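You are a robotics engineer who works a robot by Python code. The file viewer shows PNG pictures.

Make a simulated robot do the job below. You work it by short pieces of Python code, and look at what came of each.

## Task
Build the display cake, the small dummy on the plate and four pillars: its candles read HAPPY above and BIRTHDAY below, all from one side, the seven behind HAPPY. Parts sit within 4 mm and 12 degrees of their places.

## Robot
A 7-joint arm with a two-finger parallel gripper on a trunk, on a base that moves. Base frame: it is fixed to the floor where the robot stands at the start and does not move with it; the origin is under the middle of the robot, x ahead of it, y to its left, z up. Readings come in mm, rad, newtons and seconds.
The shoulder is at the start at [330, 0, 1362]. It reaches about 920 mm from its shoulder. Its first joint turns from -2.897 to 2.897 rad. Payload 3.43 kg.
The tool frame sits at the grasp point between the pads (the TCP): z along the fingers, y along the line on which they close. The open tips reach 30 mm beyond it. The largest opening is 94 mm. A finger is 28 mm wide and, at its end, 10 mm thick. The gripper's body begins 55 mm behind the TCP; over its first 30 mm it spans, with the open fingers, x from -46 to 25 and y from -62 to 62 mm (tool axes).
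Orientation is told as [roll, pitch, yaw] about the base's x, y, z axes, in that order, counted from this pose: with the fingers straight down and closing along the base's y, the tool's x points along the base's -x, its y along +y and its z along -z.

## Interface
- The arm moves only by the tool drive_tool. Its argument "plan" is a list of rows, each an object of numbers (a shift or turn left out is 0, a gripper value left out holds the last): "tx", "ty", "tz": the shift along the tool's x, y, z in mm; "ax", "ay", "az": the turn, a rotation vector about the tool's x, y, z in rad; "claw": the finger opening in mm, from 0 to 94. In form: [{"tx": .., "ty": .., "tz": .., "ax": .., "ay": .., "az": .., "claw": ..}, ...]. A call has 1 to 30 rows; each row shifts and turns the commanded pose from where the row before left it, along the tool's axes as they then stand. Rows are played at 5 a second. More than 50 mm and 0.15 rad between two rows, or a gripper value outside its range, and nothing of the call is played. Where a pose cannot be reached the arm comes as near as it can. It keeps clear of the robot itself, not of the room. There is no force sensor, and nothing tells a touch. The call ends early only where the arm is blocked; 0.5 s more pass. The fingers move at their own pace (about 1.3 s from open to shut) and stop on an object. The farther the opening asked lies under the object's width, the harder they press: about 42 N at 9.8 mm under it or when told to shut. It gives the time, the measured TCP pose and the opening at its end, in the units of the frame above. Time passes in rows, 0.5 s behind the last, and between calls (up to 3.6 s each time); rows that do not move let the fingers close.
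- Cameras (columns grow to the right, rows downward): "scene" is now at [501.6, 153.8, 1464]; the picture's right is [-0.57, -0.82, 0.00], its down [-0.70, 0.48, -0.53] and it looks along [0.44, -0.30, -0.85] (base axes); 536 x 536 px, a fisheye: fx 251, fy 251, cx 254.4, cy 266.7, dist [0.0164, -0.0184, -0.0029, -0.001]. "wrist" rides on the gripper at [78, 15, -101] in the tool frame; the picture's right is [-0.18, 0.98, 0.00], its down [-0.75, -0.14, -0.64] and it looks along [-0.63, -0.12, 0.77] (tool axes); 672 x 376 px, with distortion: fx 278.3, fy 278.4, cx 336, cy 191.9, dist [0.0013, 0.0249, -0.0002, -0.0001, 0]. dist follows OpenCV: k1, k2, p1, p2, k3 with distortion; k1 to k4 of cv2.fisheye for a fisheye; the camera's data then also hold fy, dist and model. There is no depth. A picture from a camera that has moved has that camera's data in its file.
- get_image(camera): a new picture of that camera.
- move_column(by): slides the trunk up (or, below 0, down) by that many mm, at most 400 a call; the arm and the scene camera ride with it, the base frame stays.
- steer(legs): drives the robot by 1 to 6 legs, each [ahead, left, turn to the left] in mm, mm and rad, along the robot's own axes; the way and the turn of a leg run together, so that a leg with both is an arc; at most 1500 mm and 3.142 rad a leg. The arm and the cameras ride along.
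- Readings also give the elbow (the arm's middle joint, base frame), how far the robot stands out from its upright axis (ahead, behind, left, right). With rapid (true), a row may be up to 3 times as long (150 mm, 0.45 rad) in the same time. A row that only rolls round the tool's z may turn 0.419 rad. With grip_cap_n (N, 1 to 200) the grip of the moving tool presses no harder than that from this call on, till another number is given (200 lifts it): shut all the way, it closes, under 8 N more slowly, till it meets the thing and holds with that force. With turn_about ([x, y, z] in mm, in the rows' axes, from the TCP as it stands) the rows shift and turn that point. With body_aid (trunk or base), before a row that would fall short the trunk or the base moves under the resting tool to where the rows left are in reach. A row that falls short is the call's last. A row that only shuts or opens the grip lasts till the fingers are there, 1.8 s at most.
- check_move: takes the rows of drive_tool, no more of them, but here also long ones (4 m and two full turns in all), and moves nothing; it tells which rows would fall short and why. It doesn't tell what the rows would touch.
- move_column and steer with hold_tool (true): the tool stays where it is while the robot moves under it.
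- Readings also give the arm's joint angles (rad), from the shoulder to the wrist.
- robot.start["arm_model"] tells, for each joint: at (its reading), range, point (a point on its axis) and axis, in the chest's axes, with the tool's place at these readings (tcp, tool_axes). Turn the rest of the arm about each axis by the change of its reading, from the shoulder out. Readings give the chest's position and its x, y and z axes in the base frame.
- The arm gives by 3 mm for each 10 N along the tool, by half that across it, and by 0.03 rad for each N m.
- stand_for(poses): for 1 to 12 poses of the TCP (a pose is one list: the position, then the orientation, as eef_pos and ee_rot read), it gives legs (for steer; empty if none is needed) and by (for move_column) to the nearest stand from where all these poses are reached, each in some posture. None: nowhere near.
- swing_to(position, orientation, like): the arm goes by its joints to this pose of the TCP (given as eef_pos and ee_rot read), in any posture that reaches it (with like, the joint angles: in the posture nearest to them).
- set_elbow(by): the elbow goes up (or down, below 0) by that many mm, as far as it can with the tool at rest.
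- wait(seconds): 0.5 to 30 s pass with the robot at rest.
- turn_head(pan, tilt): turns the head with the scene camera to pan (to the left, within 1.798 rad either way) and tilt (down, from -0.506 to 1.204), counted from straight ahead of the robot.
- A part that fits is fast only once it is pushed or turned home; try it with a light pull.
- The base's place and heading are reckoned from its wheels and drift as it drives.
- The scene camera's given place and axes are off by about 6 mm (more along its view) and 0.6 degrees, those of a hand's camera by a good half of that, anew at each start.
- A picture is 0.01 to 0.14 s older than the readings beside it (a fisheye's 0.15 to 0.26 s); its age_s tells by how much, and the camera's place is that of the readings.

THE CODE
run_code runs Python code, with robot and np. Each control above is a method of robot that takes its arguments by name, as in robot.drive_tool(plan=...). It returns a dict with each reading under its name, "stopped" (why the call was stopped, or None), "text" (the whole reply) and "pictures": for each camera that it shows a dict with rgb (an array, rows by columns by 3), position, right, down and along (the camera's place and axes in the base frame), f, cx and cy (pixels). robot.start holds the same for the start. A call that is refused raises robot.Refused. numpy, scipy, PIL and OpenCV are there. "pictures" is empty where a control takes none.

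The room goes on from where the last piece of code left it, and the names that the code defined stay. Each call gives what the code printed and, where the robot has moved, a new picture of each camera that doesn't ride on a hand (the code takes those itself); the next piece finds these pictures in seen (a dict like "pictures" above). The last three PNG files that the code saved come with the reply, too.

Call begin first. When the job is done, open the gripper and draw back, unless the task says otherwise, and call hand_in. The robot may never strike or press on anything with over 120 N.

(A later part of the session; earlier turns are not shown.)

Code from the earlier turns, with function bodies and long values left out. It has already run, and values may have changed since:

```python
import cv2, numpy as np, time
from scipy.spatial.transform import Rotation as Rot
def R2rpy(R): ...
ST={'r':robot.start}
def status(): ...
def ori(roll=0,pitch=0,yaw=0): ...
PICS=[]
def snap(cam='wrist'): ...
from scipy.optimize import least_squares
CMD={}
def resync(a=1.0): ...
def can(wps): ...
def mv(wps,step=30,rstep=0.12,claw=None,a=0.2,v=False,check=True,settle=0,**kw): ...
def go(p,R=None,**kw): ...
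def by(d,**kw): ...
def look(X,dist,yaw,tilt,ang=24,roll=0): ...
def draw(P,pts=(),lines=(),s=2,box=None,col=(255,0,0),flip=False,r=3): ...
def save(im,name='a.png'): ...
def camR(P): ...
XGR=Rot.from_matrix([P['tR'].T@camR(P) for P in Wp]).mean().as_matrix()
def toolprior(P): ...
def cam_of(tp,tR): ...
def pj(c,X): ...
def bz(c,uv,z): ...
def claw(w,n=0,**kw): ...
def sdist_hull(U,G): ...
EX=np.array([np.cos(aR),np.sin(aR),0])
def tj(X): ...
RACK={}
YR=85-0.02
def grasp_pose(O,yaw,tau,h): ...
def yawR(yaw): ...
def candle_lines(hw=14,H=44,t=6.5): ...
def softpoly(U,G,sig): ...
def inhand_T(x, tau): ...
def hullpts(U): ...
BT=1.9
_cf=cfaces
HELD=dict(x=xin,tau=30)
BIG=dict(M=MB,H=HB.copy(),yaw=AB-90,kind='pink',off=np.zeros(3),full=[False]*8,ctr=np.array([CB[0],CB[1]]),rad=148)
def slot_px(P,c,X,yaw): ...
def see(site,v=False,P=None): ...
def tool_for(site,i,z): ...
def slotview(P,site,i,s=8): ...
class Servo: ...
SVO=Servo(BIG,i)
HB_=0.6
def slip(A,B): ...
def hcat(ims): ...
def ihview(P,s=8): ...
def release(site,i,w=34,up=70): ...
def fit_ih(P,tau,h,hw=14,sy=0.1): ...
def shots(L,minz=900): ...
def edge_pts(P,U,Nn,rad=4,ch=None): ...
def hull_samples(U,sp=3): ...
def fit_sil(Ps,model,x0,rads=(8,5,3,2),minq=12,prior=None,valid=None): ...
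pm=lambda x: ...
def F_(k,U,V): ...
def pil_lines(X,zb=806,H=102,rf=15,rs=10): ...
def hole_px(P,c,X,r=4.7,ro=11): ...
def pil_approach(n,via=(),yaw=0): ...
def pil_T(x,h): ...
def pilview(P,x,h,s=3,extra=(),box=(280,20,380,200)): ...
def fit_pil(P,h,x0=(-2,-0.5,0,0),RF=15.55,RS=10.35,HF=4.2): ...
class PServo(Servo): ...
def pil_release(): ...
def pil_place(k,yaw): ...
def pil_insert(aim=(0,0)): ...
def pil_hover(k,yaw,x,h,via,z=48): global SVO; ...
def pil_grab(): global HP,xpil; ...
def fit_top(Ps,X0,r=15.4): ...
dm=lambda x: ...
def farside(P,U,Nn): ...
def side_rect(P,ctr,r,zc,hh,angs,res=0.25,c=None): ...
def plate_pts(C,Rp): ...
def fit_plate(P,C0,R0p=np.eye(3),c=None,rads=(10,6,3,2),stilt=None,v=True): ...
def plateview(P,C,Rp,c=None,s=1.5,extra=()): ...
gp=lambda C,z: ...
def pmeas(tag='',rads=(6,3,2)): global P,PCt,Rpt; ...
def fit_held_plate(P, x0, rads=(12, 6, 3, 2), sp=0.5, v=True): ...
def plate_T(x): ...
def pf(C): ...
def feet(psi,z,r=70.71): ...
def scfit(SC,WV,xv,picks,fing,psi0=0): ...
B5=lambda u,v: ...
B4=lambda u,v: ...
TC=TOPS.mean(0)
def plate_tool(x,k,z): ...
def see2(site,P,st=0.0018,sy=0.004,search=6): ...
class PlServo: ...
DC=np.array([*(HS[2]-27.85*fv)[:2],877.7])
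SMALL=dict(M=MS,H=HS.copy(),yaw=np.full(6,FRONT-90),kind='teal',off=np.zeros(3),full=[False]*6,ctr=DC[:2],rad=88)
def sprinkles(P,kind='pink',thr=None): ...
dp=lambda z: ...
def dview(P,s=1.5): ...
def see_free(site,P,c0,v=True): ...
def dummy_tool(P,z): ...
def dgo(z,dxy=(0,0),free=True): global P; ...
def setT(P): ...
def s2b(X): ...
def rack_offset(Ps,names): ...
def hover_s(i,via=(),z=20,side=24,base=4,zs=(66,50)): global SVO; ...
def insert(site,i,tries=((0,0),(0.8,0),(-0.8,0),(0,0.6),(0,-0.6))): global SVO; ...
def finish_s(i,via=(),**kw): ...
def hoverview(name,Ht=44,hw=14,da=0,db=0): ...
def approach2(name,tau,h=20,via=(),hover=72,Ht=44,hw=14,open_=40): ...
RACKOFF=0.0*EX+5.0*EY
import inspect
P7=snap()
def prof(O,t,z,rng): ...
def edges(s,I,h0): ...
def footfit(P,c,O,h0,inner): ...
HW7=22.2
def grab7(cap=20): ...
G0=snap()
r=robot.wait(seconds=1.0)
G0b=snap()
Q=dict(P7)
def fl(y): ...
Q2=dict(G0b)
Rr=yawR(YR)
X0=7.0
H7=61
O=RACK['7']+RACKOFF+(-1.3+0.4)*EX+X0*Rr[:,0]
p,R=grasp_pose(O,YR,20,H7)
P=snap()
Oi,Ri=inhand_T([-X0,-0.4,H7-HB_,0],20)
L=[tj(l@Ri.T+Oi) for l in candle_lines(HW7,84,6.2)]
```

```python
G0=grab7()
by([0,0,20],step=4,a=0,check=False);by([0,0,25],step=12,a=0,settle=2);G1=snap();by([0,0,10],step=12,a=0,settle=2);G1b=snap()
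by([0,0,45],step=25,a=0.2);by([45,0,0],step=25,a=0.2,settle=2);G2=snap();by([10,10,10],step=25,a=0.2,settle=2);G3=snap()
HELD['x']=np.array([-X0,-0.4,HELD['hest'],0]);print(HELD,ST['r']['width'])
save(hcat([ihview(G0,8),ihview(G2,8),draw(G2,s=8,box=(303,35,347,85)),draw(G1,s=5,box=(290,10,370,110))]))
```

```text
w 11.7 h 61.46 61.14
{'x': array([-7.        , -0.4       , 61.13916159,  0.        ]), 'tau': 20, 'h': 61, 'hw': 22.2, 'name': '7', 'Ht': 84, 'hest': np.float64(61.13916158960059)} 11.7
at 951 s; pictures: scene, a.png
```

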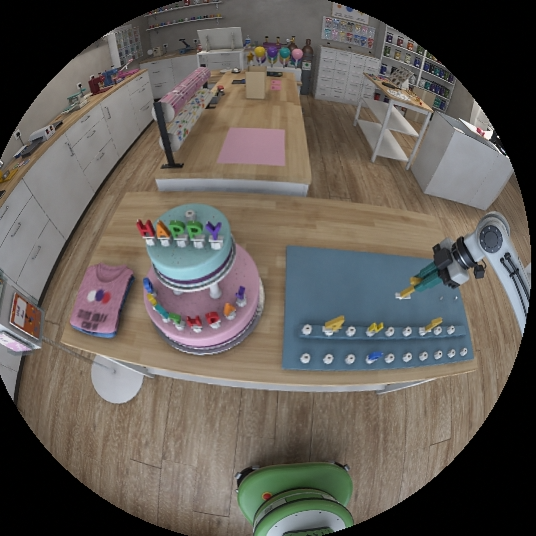

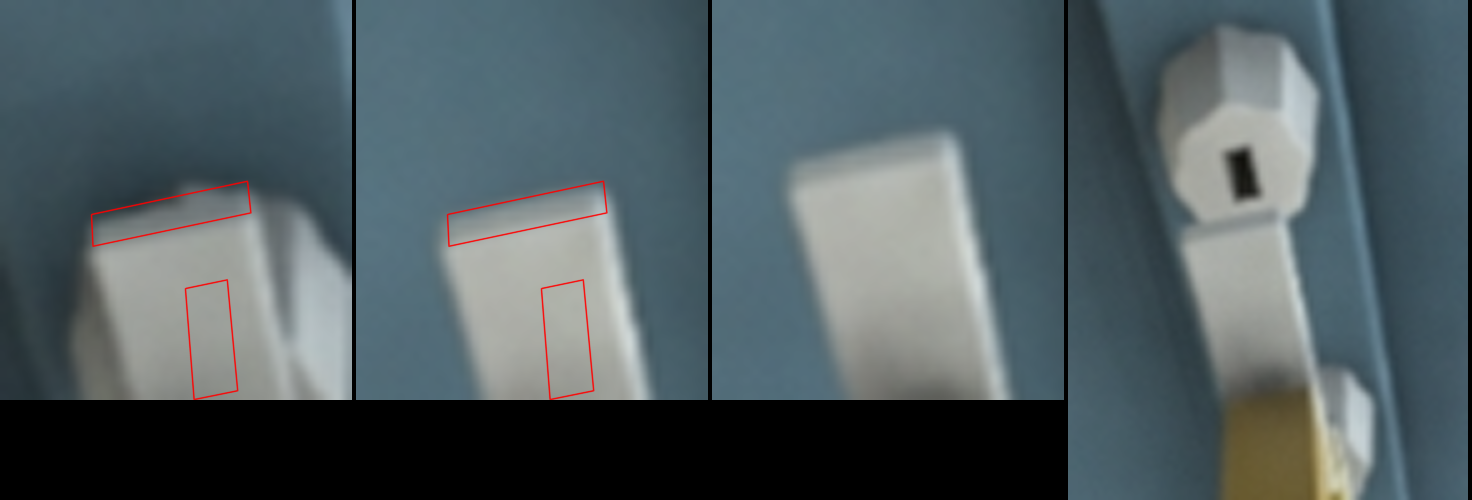

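```python
def fit7(P,h,hw=HW7,x0=(-7,-0.4)):
    im=(P['rgb']/255.)**2.2*400
    def faces(x):
        O,Rc=inhand_T([x[0],x[1],h,0],20);return [tj(f@Rc.T+O) for f in _cf(hw,BT,x[2])[2:]]
    x=np.array([*x0,6.26])
    for it in range(2):
        F=faces(x);A=np.vstack(F);lo=np.floor(F[0].min(0)-8).astype(int);hi=np.ceil(F[0].max(0)+[10,14]).astype(int)
        yy,xx=np.mgrid[lo[1]:hi[1],lo[0]:hi[0]];G=np.stack([xx,yy],-1).reshape(-1,2);G=G[sdist_hull(A,G)<3.5];I=im[G[:,1],G[:,0]]
        def res(x):
            F=faces(x);m=softpoly(hullpts(np.vstack(F)),G,0.77);g=(G-G.mean(0))/15
            A=np.c_[1-m,(1-m)*g[:,0],(1-m)*g[:,1],m,softpoly(F[1],G,0.77),softpoly(F[2],G,0.77),softpoly(F[2],G,0.77)*g[:,1]]
            k=np.linalg.solve(A.T@A+1e-3*np.eye(A.shape[1]),A.T@I);return (A@k-I).ravel()/8
        r=least_squares(res,x,loss='soft_l1');x=r.x
    return x,np.sqrt(np.mean(r.fun**2))*8/I.std()
for q in (G2,G3): print(fit7(q,HELD['hest']))
p0,R0=toolprior(G0)
for q in (G1,G1b):
    c=cam_of(*toolprior(q));q.setdefault('occ',np.zeros((376,672),bool))
    X=RACK['7']+RACKOFF+(-1.3)*EX;u=slot_px(q,c,X,YR+90-90) 
    if u is None: u=slot_px(q,c,X,YR+90)
    print(u,pj(c,X))
    if u is not None:
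        S=bz(c,[u],X[2]+0.3)[0];d=yawR(YR).T@(S-(p0+R0@[0,0,30]));print('slot rel tips at grasp',d.round(2))
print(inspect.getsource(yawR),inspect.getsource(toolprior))
```

```text
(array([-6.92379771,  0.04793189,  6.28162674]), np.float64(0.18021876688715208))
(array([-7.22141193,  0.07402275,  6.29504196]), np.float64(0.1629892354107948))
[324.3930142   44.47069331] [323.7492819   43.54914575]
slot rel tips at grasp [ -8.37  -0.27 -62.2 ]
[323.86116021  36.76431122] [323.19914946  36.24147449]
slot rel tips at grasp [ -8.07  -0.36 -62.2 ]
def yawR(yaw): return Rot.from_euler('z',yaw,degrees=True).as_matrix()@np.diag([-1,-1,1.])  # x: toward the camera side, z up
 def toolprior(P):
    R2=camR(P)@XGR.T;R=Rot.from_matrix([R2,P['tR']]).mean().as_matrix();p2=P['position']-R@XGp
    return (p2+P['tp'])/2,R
at 951 s; pictures: none, as the robot has not moved
```

```python
HELD['x']=np.array([-7.07,0.06,HELD['hest'],0])
site=SMALL;i=5
p,R=tool_for(site,i,30);pa,_=tool_for(site,i,75);print(p,pa,CMD['p'])
wps=[([840,-180,1130],None),([890,40,1240],None),([pa[0],170,pa[2]],R),(pa,R),(p,R)]
print(can(wps))
mv(wps[:-1],a=0.3,settle=1,step=25);Pa=see(site);print(slip(G2,Pa))
go(p,R,step=12,settle=2,a=0.3)
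SVO=Servo(site,i);SVO.meas('hover');print(SVO.P['ns'],ST['r']['elbow'])
save(hcat([draw(SVO.P,s=1),*slotview(SVO.P,site,i,8)]))
```

```text
[ 973.22133309  304.9607561  1220.16906491] [ 973.22133309  304.9607561  1265.16906491] [ 830.35818799 -213.13115565 1037.76887866]
(True, 'every row is in reach')
time_s: 958.6
eef_pos: [971.2, 307.5, 1264.7]
ee_rot: [-0.371, -0.362, 3.095]
width: 11.7
joint angles: [0.012, 1.541, -1.143, 1.037, 1.815, -1.74, -1.92]
elbow: [777.3, 14.2, 1373.5]
joints allow a turn about the tool's z of: [5.236, -1.047]
trunk travel left (down, up): [-554.0, 56.0]
robot x, y, heading: [74.8, -12.0, 0.006]
stands out: [1028.0, 450.0, 349.0, 299.0]
chest position: [405.1, -15.4, 1364.7]
chest axes: [[1.0, 0.0028, -0.0003], [-0.0028, 1.0, 0.0], [0.0003, 0.0, 1.0]]
head pan, tilt: [0.002, 1.0]
Traceback (most recent call last):
  File "code140", line 6, in <module>
    mv(wps[:-1],a=0.3,settle=1,step=25);Pa=see(site);print(slip(G2,Pa))
    ~~^^^^^^^^^^^^^^^^^^^^^^^^^^^^^^^^^
  File "code12", line 30, in mv
    print(r['text']);resync();raise Short('fell short %s %s'%(e,er))
                              ^^^^^^^^^^^^^^^^^^^^^^^^^^^^^^^^^^^^^^
Short: fell short [-2.02  2.54 -0.47] [ 0.2614 -0.2778  1.4654]
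at 959 s; pictures: scene
```

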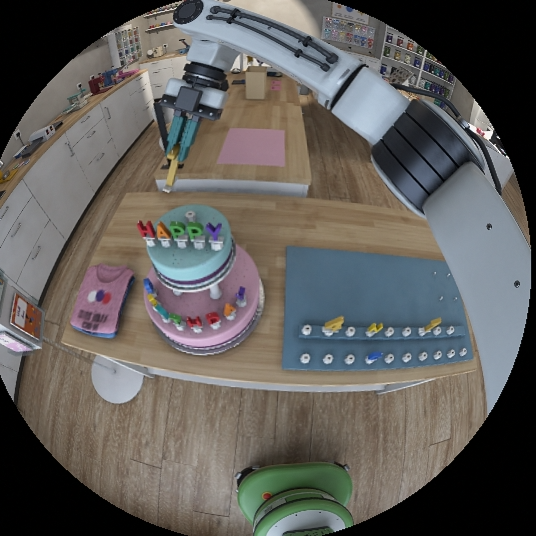

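```python
import types
mine=set('f p R wps P7 c u O7 lin prof edges Rr nm h0 t z s I e ims footfit x r F HW7 P grab7 G0 G0b Oi Ri L Q fl Q2 X0 H7 O G1 G1b G2 G3 fit7 q p0 R0 X S d site i pa'.split())
import dis
def gl(co):
    s={k.argval for k in dis.get_instructions(co) if k.opname=='LOAD_GLOBAL'}
    for k in co.co_consts:
        if isinstance(k,types.CodeType): s|=gl(k)
    return s
for n_,f_ in list(globals().items()):
    fs=[f_] if isinstance(f_,types.FunctionType) else ([v for v in vars(f_).values() if isinstance(v,types.FunctionType)] if n_=='Servo' else [])
    for g_ in fs:
        if g_.__code__.co_filename.startswith('code'):
            k_=gl(g_.__code__)&mine
            if k_: print(n_,k_)
```

```text
rpy2R {'R0'}
R2rpy {'R0'}
meas {'P'}
inhand {'lin'}
fit_pil {'lin'}
fit_top {'lin'}
fit_plate {'lin'}
pmeas {'P'}
fit_held_plate {'lin'}
plate_T {'R0'}
dgo {'P'}
prof {'c', 'lin'}
at 959 s; pictures: none, as the robot has not moved
```

```python
R0=np.diag([-1.,1.,-1.])
resync();print(CMD['p'],CMD['R'].round(3));print(ori(0,-20,YR).round(3))
Pq=snap();print(np.degrees(Rot.from_matrix(camR(Pq)@XGR.T@CMD['R'].T).magnitude()))
p,R=tool_for(SMALL,5,30);pa,_=tool_for(SMALL,5,75);print(p,pa,np.degrees(R2rpy(R)))
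O_,Rc_=inhand_T(HELD['x'],20);print('tip now',CMD['p']+CMD['R']@(O_+Rc_@[0,0,-15]))
print(fit7(Pq,HELD['hest']),slip(G2,Pq))
print(can([(CMD['p']+[0,0,10],None),(pa+[0,0,10],R),(pa,R),(p,R)]))
save(hcat([draw(Pq,s=1),ihview(Pq,8)]))
```

```text
[ 971.2  307.5 1264.7] [[ 0.934 -0.172 -0.313]
 [-0.044 -0.925  0.378]
 [-0.354 -0.339 -0.872]]
[[-0.082 -0.996  0.03 ]
 [-0.936  0.088  0.341]
 [-0.342  0.    -0.94 ]]
0.06496246705831665
[ 963.00000333  306.08355859 1222.19827612] [ 963.00000333  306.08355859 1267.19827612] [ -0.         -20.          84.96844319]
tip now [ 956.80983476  345.96032697 1167.23812918]
(array([-7.72381326, -0.62253762,  7.09393269]), np.float64(0.5184544458548551)) -0.8
(True, 'every row is in reach')
at 959 s; pictures: scene, a.png
```

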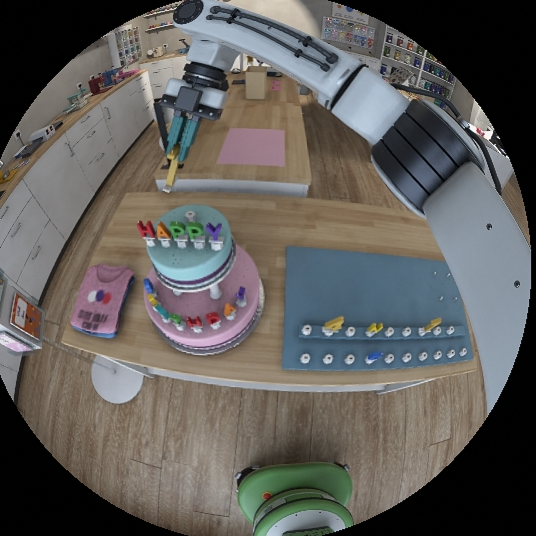

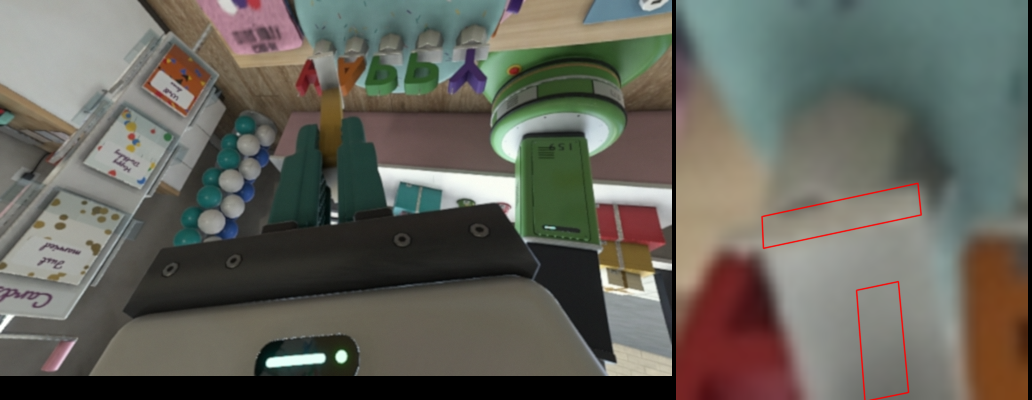

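```python
def slip7(A,B):
    O_,Rc_=inhand_T(HELD['x'],HELD['tau']);U=tj(np.array([[2,-3.5,4],[2,3.5,4]])@Rc_.T+O_)
    u0,u1=int(U[:,0].min())+1,int(U[:,0].max())-1;vc=int(U[:,1].mean())
    def edge(P):
        I=P['rgb'][vc-12:vc+13,u0:u1].astype(float).mean(1);y=I[:,2]/I[:,0];a,b=y[:5].mean(),y[-5:].mean();return ((y-b)/(a-b)).sum()
    return round(float(edge(B)-edge(A)),1)
slipL=slip;slip=slip7
print([slip(G2,q) for q in (G0,G1,G1b,G3,Pq)])
mv([(CMD['p']+[0,0,10],None),(pa+[0,0,10],R)],a=0.3,settle=1,step=15,rstep=0.09)
go(pa+[12,-35,-12],R,step=15,settle=2,a=0.3);Pa=snap();print(fit7(Pa,HELD['hest']),slip(G2,Pa))
mv([(pa-[0,0,12],R),(p,R)],step=12,settle=2,a=0.3)
SVO=Servo(SMALL,5);SVO.meas('hover');print(SVO.P['ns'],ST['r']['elbow'],slip(G2,SVO.P))
save(hcat([draw(SVO.P,s=1),ihview(Pa,8),*slotview(SVO.P,SMALL,5,8)]))
```

```text
[0.4, -0.0, -0.1, -0.0, -0.5]
(array([-7.48450586, -0.16352163,  6.22173159]), np.float64(0.343658225204151)) -0.2
hover cmd [-0.65 -0.64 29.96] tip [-0.65 -0.64 29.96] rot [0.21 0.29 0.03] n 17
[(5, [0.09, 0.05])] [775.7, -51.3, 1352.2] -0.1
at 966 s; pictures: scene, a.png
```

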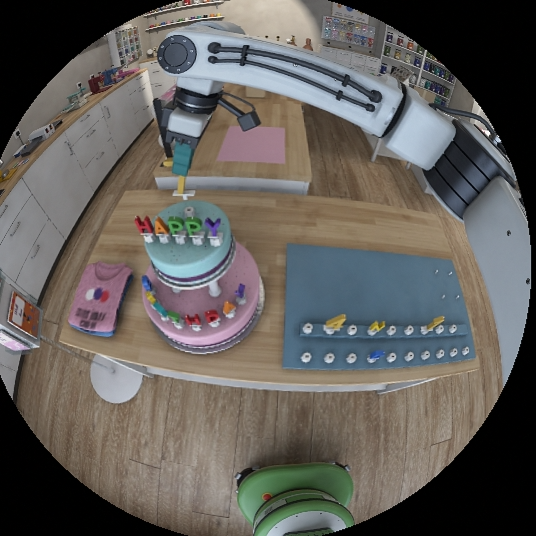

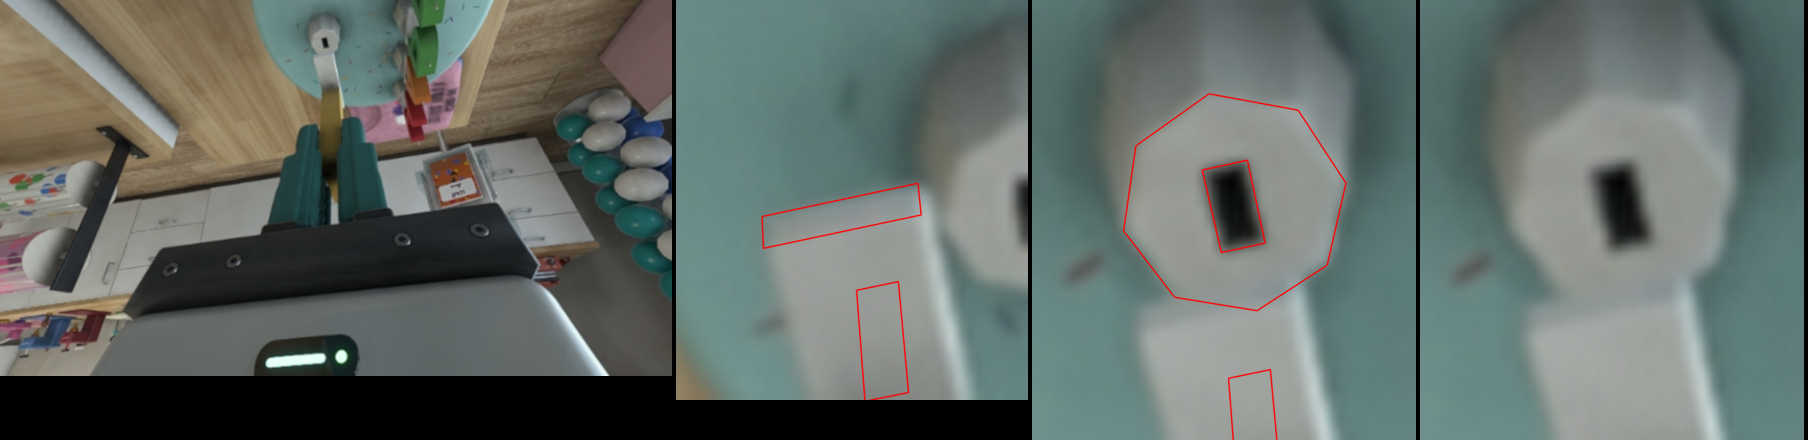

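```python
HELD['x']=np.array([-7.15,0.0,HELD['hest'],0]);AIM=np.array([-0.5,0.3])
SVO=Servo(SMALL,5);SVO.meas('z');SVO.to([*AIM,18],step=6);SVO.meas('z')
ok=insert(SMALL,5,tries=((0,0),(-0.9,0),(0.9,0),(0,0.6),(0,-0.6)));print('OK' if ok else 'NOT SEATED')
save(hcat([draw(SVO.P,s=1),*slotview(SVO.P,SMALL,5,8)]))
```

```text
z cmd [-0.73 -0.72 30.04] tip [-0.73 -0.72 30.04] rot [0.22 0.26 0.02] n 13
z cmd [-0.43 -0.14 18.29] tip [-0.36 -0.57 18.59] rot [0.19 0.35 0.  ] n 14
z cmd [-0.32 -0.62 18.58] tip [-0.32 -0.62 18.58] rot [ 0.23  0.35 -0.04] n 15
z cmd [-0.57  0.27  8.93] tip [-0.64  0.24  8.87] rot [0.18 0.18 0.06] n 12
z cmd [-0.84  0.37  5.  ] tip [-1.52  0.5   5.01] rot [ 0.24  0.21 -0.04] n 17
z cmd [-0.81  0.42  2.48] tip [-1.73  0.76  2.43] rot [0.19 0.26 0.  ] n 20
in? cmd [-0.5  0.3 -2.2] tip [ 0.18 -0.46 -1.91] rot [ 0.28  0.22 -0.09] n 18
in? cmd [-0.16 -0.08 -5.  ] tip [-0.42  0.03 -4.31] rot [-0.17 -0.06 -0.05] n 16
push cmd [-0.42  0.03 -9.5 ] tip [-0.63  0.07 -9.3 ] rot [0.16 0.04 0.11] n 15
push cmd [ -0.63   0.07 -13.  ] tip [ -0.73   0.25 -12.79] rot [ 0.03 -0.15  0.1 ] n 17
push cmd [ -0.73   0.25 -15.8 ] tip [ -1.1    0.42 -15.8 ] rot [-0.04  0.03  0.15] n 16
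push cmd [ -1.1    0.42 -17.2 ] tip [ -1.17   0.66 -16.33] rot [-0.07  0.01  0.15] n 18
seated at [ -1.17   0.66 -16.33] slip -0.2
OK
at 974 s; pictures: scene, a.png
```

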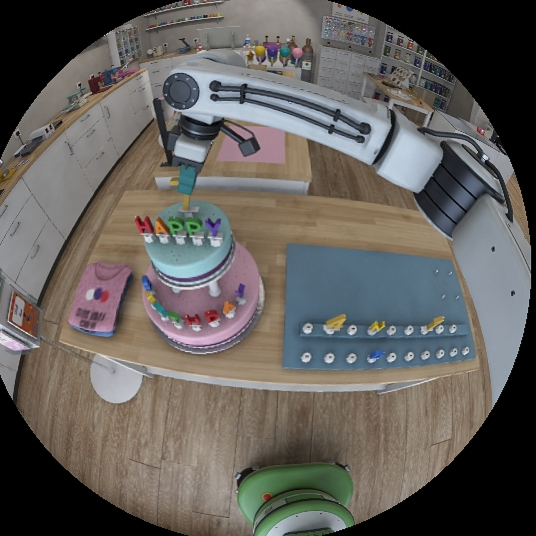

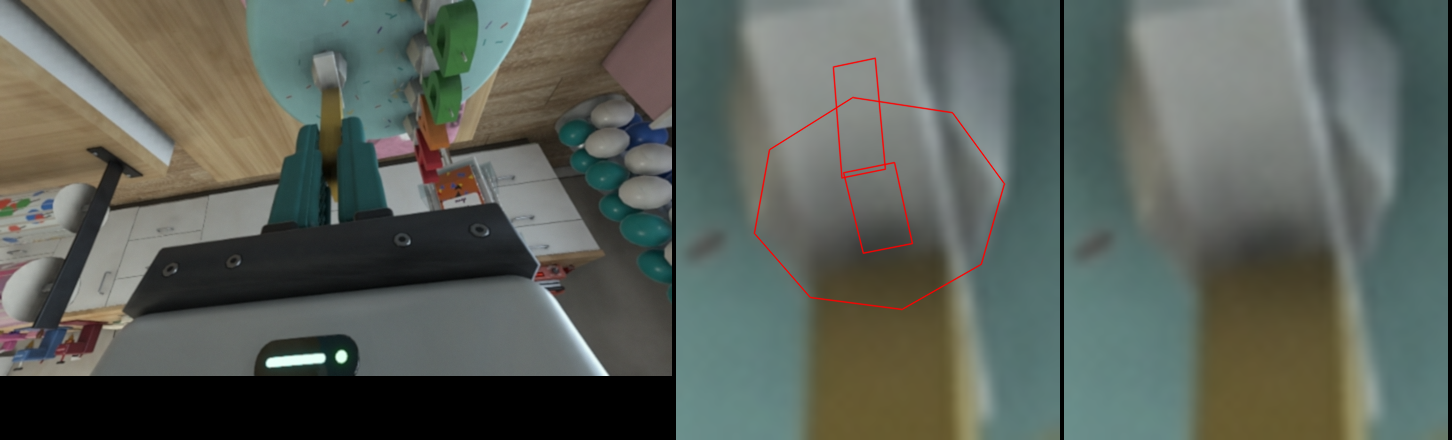

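```python
im=release(SMALL,5,w=36,up=22)
print(status())
save(hcat([im,draw(PICS[-1],s=1)]))
print(DC,TC)
```

```text
t 977.8 pos [967.0, 306.7, 1282.7] rot [0.001, -0.347, 1.484] w 35.7 q [0.168, 1.595, -1.29, 1.457, 1.63, -1.511, -0.182] elbow [779.8, -40.4, 1389.8] chest [404.4, -15.3, 1368.2] base [74.8, -12.0, 0.006]
None
[ 939.92495898 -289.04682037  877.7       ] [928.76463712 321.43518726 995.97925979]
at 978 s; pictures: scene, a.png
```

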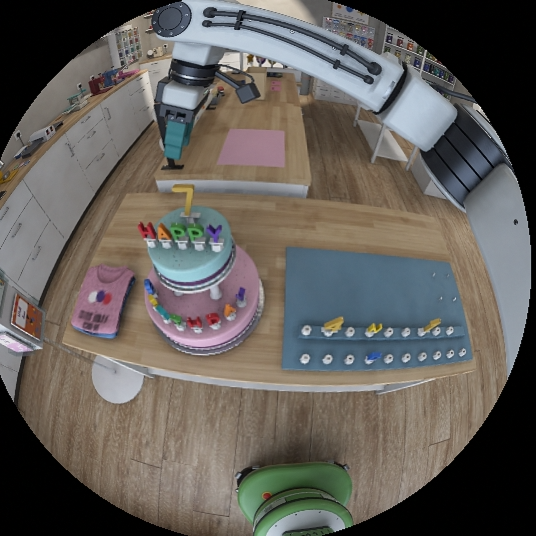

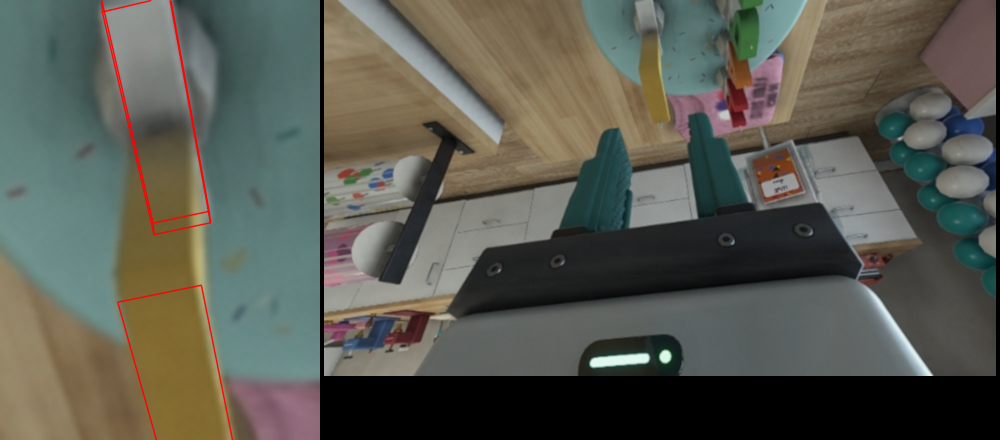

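```python
del lin
def lin(P): return (P['rgb']/255.)**2.2*400
def centring(P):
    Q_=dict(P);see2(BIG,Q_,search=10);see(SMALL,True,P);Rq=Q_['cam'][1]@P['cam'][1].T;Xc=Q_['cam'][0]+Rq@(DC-P['cam'][0])
    f_=Rq@yawR(SMALL['yaw'][2])[:,0];g_=yawR(BIG['yaw'][3])[:,0]+yawR(BIG['yaw'][4])[:,0]
    print('big n',Q_['n'],'rms',round(Q_['rms'],2),'d',Q_['d'].round(1),'| dummy centre',Xc.round(2),'off',(Xc-TC)[:2].round(2),'turn deg',round(np.degrees(np.arctan2(f_[1],f_[0])-np.arctan2(g_[1],g_[0])),2),'tilt',np.degrees(Rq[:2,2]).round(2))
    return Q_
print(BIG['off'],BIG['yaw'])
BIG['off']=np.array([3.8,-5.0,0.])
p1,R1_=look((915,260,1020),300,85,12);p2,R2_=look((865,315,1020),300,20,15);print(p1,p2)
mv([([915,165,1285],None),(p1,R1_)],claw=80,settle=2,a=0.3);V1=snap();Q1_=centring(V1)
wps=[([830,140,1215],None),(p2+[0,0,20],R2_),(p2,R2_)];ok,t=can(wps);print(ok,t)
save(hcat([draw(V1,pts=list(Q1_['used']),s=2)]))
```

```text
[ 2.1 -2.7  0.2] [ 17.0601783   36.38234994  55.84510804  75.27278103  94.61648766 114.08686654 133.47364447 152.89106418]
[ 897.15638269  183.30502957 1180.76503789] [ 780.14373025  295.91796903 1176.46469299]
see n 23 rms 0.22 slots [] d [-1.6 -1.  -0.8]
big n 27 rms 0.25 d [-2.  -0.5 -0.6] | dummy centre [ 929.79  319.67 1070.51] off [ 1.02 -1.77] turn deg -0.38 tilt [0.06 0.15]
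True every row is in reach
at 980 s; pictures: scene, a.png
```

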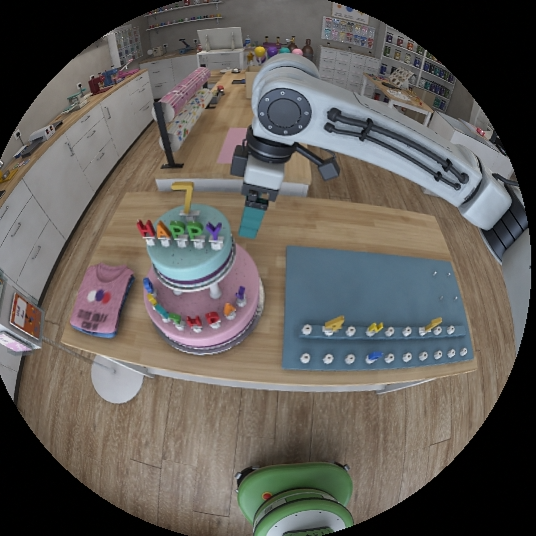

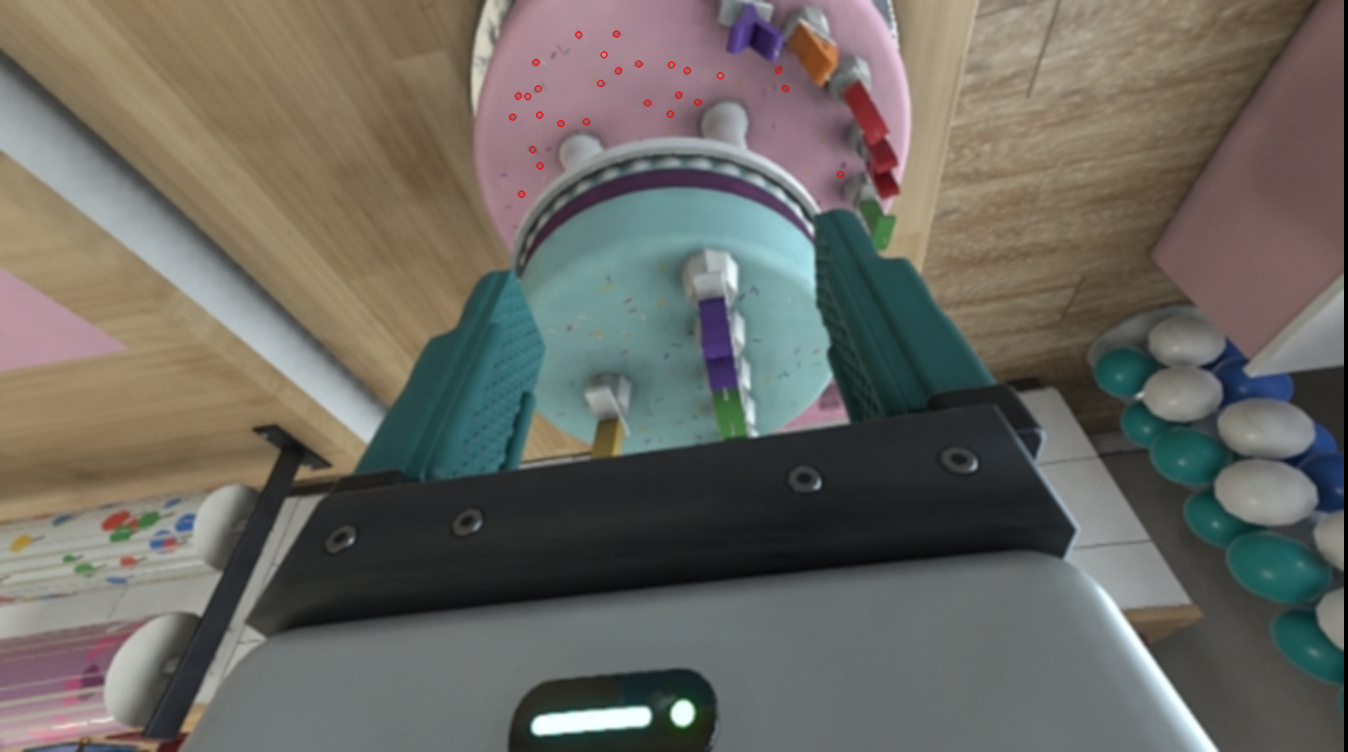

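```python
BIG['off']=BIG['off']+Q1_['d']
mv(wps,settle=2,a=0.3);V2=snap();Q2_=centring(V2)
V2b=snap();centring(V2b)
from PIL import Image
im=draw(V2,s=2);save(np.ascontiguousarray(np.array(im)[::-1,::-1]) if not isinstance(im,Image.Image) else im.rotate(180))
```

```text
see n 10 rms 0.13 slots [] d [-2.  -1.8  0.6]
big n 23 rms 0.17 d [0.  1.1 0.4] | dummy centre [ 929.38  320.06 1070.06] off [ 0.62 -1.38] turn deg -0.44 tilt [ 0.04 -0.1 ]
see n 10 rms 0.1 slots [] d [-2.1 -1.5  0.3]
big n 22 rms 0.15 d [0.1 1.1 0.3] | dummy centre [ 929.26  320.03 1070.09] off [ 0.49 -1.41] turn deg -0.41 tilt [ 0.07 -0.12]
at 983 s; pictures: scene, a.png
```

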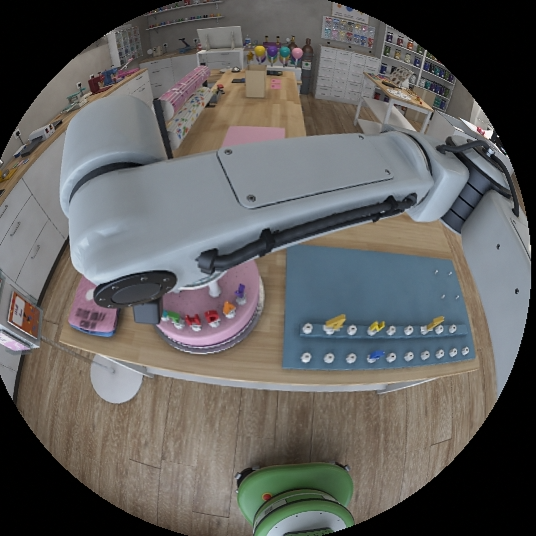

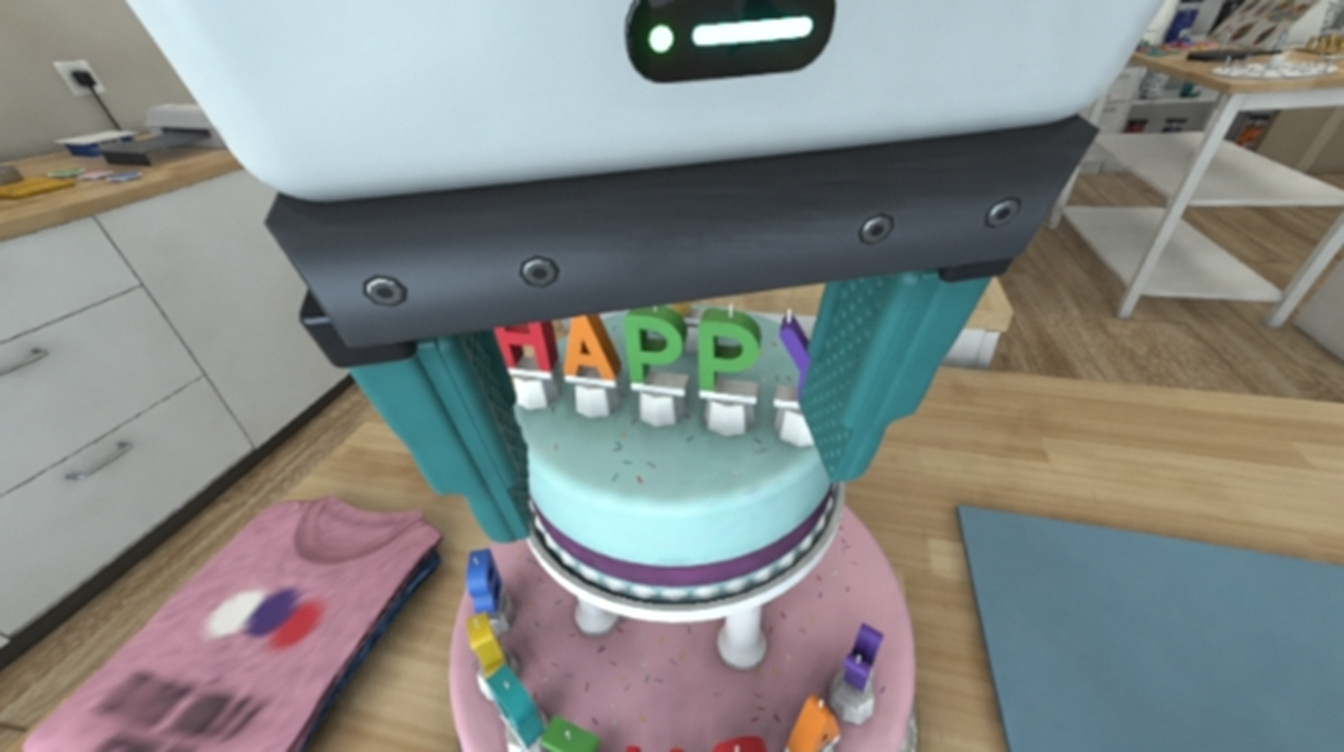

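```python
outs=[]
for X_,d_,yw,tl in (((905,322,1125),290,5,42),((850,325,935),350,5,42)):
    pp,RR=look(X_,d_,yw,tl,ang=21);ok,t=can([(pp,RR)]);print(pp.round(),ok,t[:150])
    if ok:
        go(pp,RR,claw=94,settle=2,a=0.3,step=25);outs.append(snap());print(ST['r']['elbow'])
for k,V in enumerate(outs):
    Image.fromarray(np.ascontiguousarray(V['rgb'][:230,150:520][::-1,::-1])).resize((370*4,230*4),Image.BICUBIC).save('front%d.png'%k)
```

```text
[ 772.  321. 1235.] True every row is in reach
[770.9, -2.5, 1431.1]
[ 664.  324. 1072.] True every row is in reach
[759.2, 93.2, 1333.5]
at 987 s; pictures: scene, front0.png, front1.png
```

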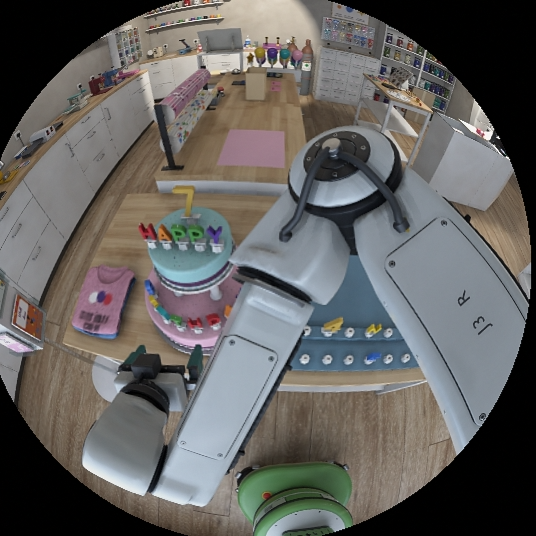

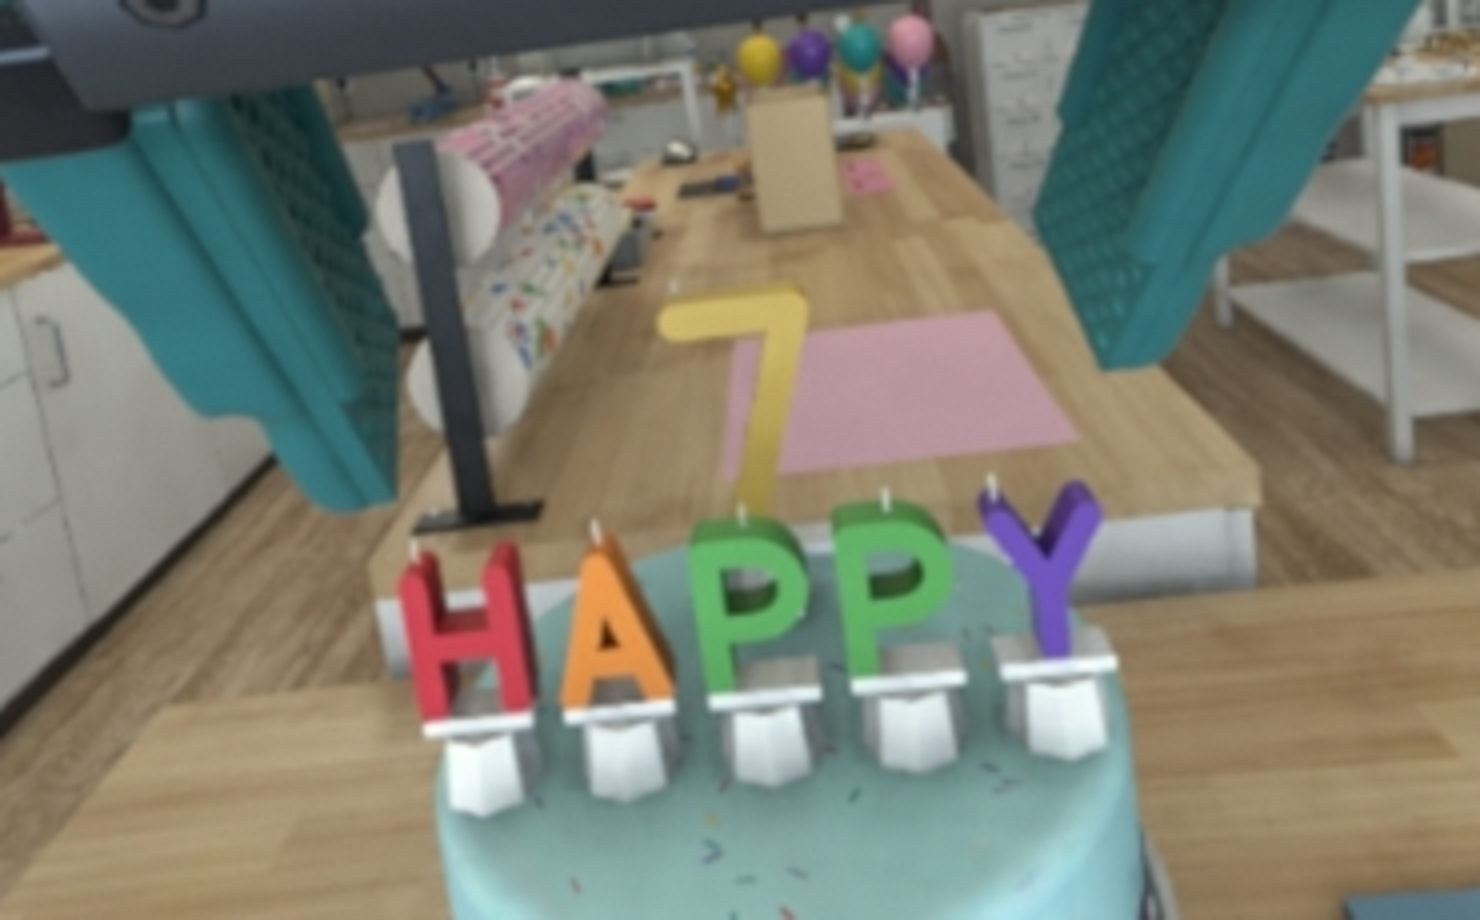

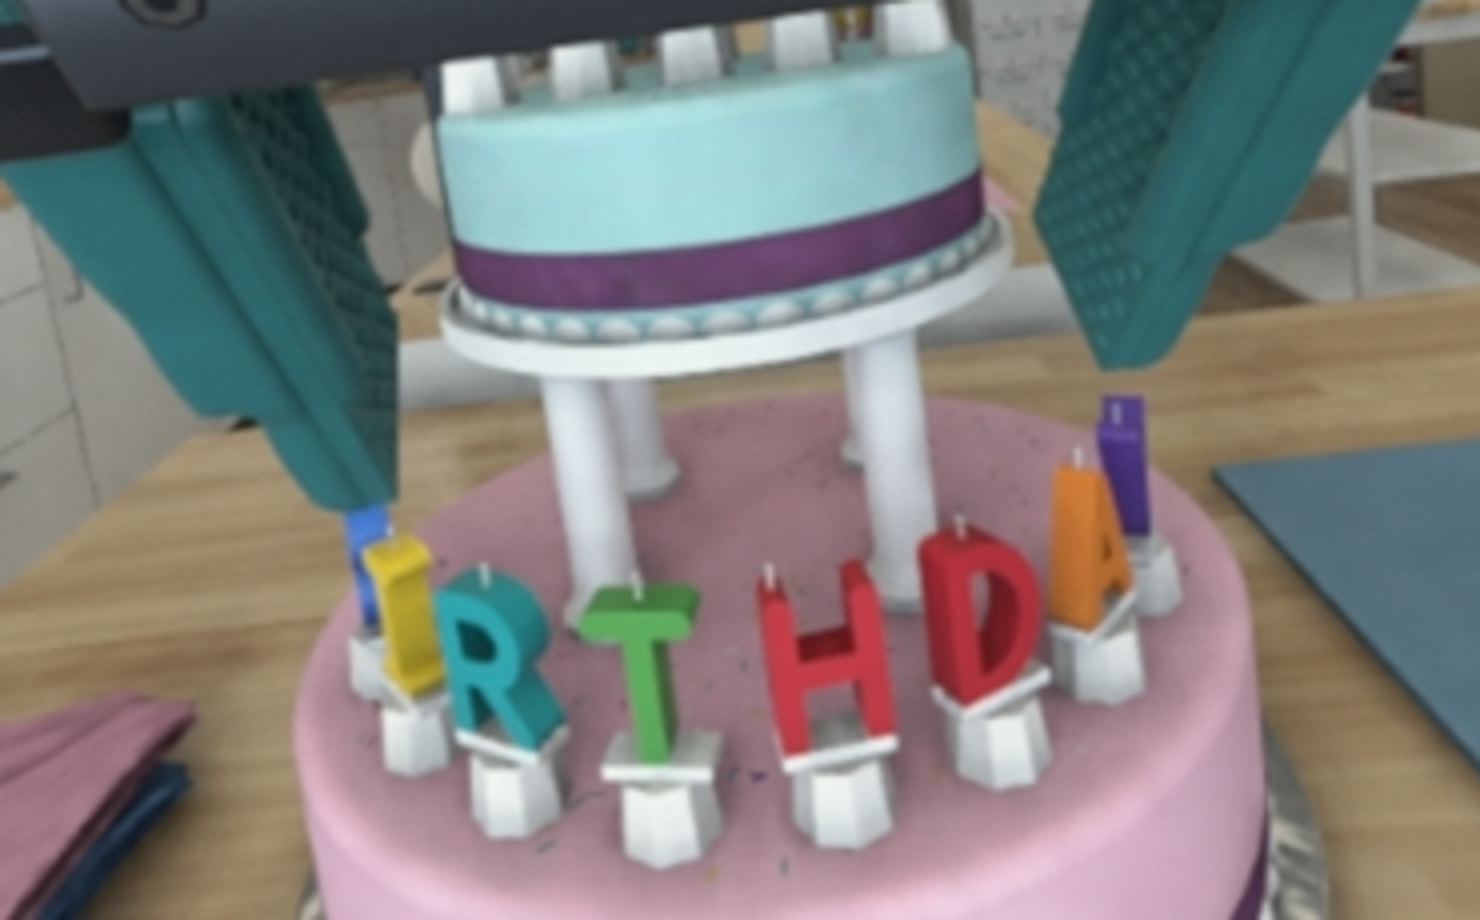

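```python
wps=[([680,280,1130],None),([720,60,1150],ori(0,-20,30)),([720,-200,1130],ori(0,-10,50))]
ok,t=can(wps);print(ok,t)
if ok:
    mv(wps,claw=94,settle=2,a=0.3);r=robot.wait(seconds=3);print(r['text'])
    S_=robot.get_image(camera='scene')['pictures']['scene']['rgb']
    Image.fromarray(S_[165:385,50:490]).resize((1760,880),Image.BICUBIC).save('final.png')
```

```text
False would fall short: row 3, 4, 5, 6, 7, 8, 9, 10, 11, 12, 13 (row 3: joint 4, 6 at its end (1 is at the shoulder); short by 34.0 mm and 0.087 rad; another posture of the arm reaches the last pose; with body_aid the robot looks for a place from which the rows are in reach)
at 987 s; pictures: scene
```

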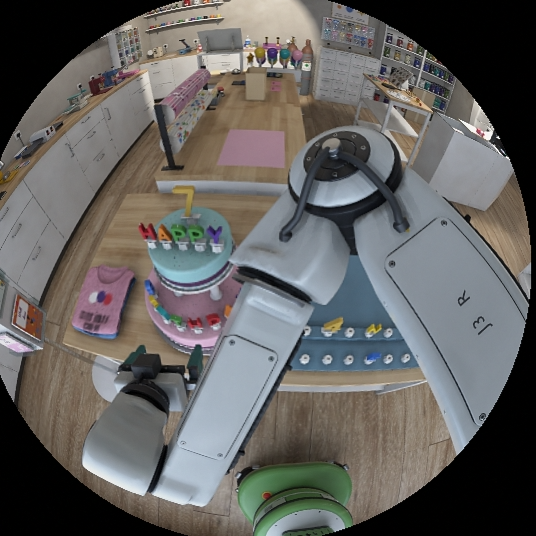

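```python
wps=[([770,315,1225],ori(0,-25,10)),([830,140,1235],ori(0,-15,30)),([830,-50,1180],ori(0,-15,60)),([790,-250,1110],ori(0,-15,70))]
ok,t=can(wps);print(ok,t)
if ok:
    mv(wps,claw=94,settle=2,a=0.3,step=25);r=robot.wait(seconds=3);print(r['text'])
    S_=robot.get_image(camera='scene')['pictures']['scene']['rgb']
    Image.fromarray(S_[165:385,50:490]).resize((1760,880),Image.BICUBIC).save('final.png')
```

```text
True every row is in reach
time_s: 997.7
eef_pos: [788.6, -249.6, 1108.5]
ee_rot: [-0.004, -0.268, 1.217]
width: 94.1
joint angles: [1.583, 1.491, -1.676, 2.124, 1.614, -1.314, -0.691]
elbow: [436.1, -384.5, 1338.6]
trunk travel left (down, up): [-566.0, 44.0]
robot x, y, heading: [74.8, -12.0, 0.006]
stands out: [778.0, 450.0, 309.0, 442.0]
chest position: [404.7, -16.5, 1370.1]
chest axes: [[1.0, 0.003, -0.0002], [-0.003, 1.0, 0.0001], [0.0002, -0.0001, 1.0]]
head pan, tilt: [0.002, 1.0]
at 998 s; pictures: scene, final.png
```

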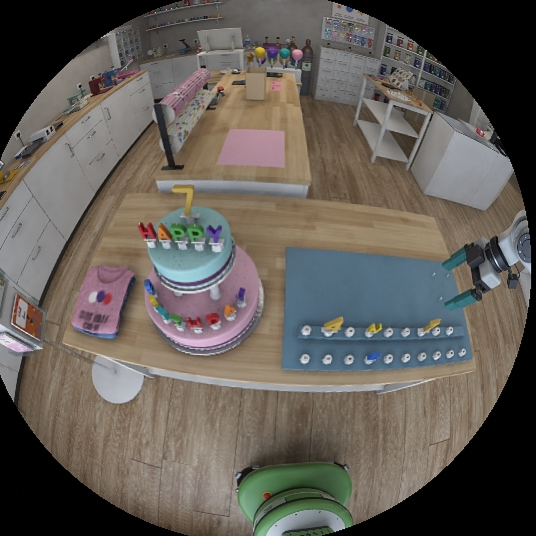

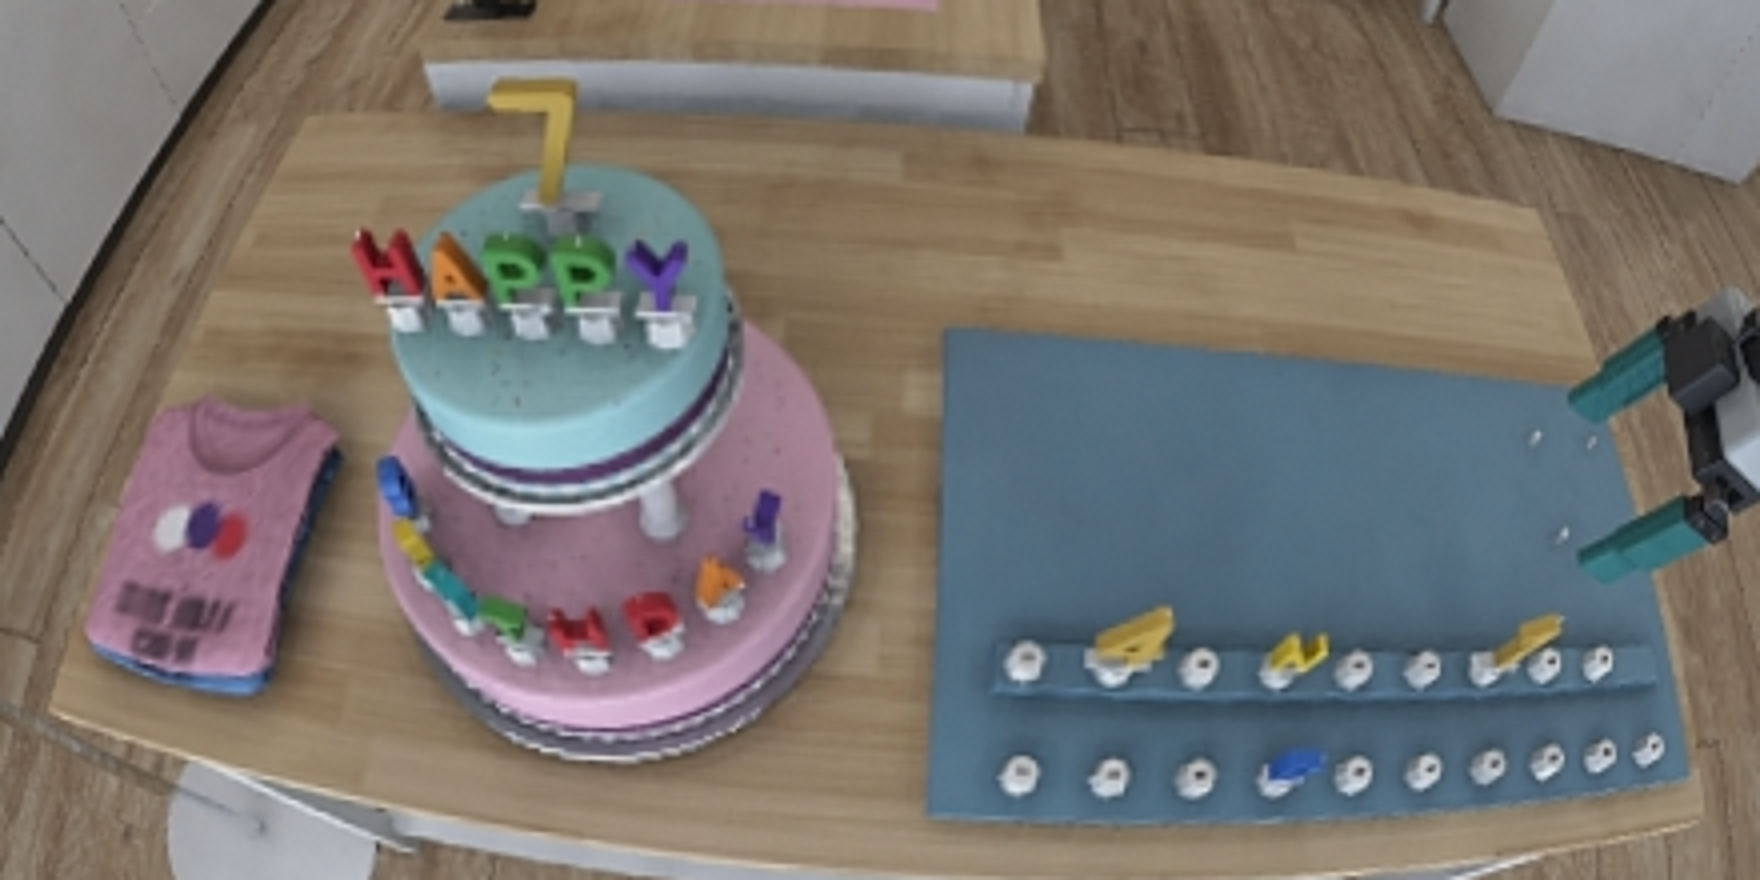

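Request:
hand_in()

```text
Handed in.
```

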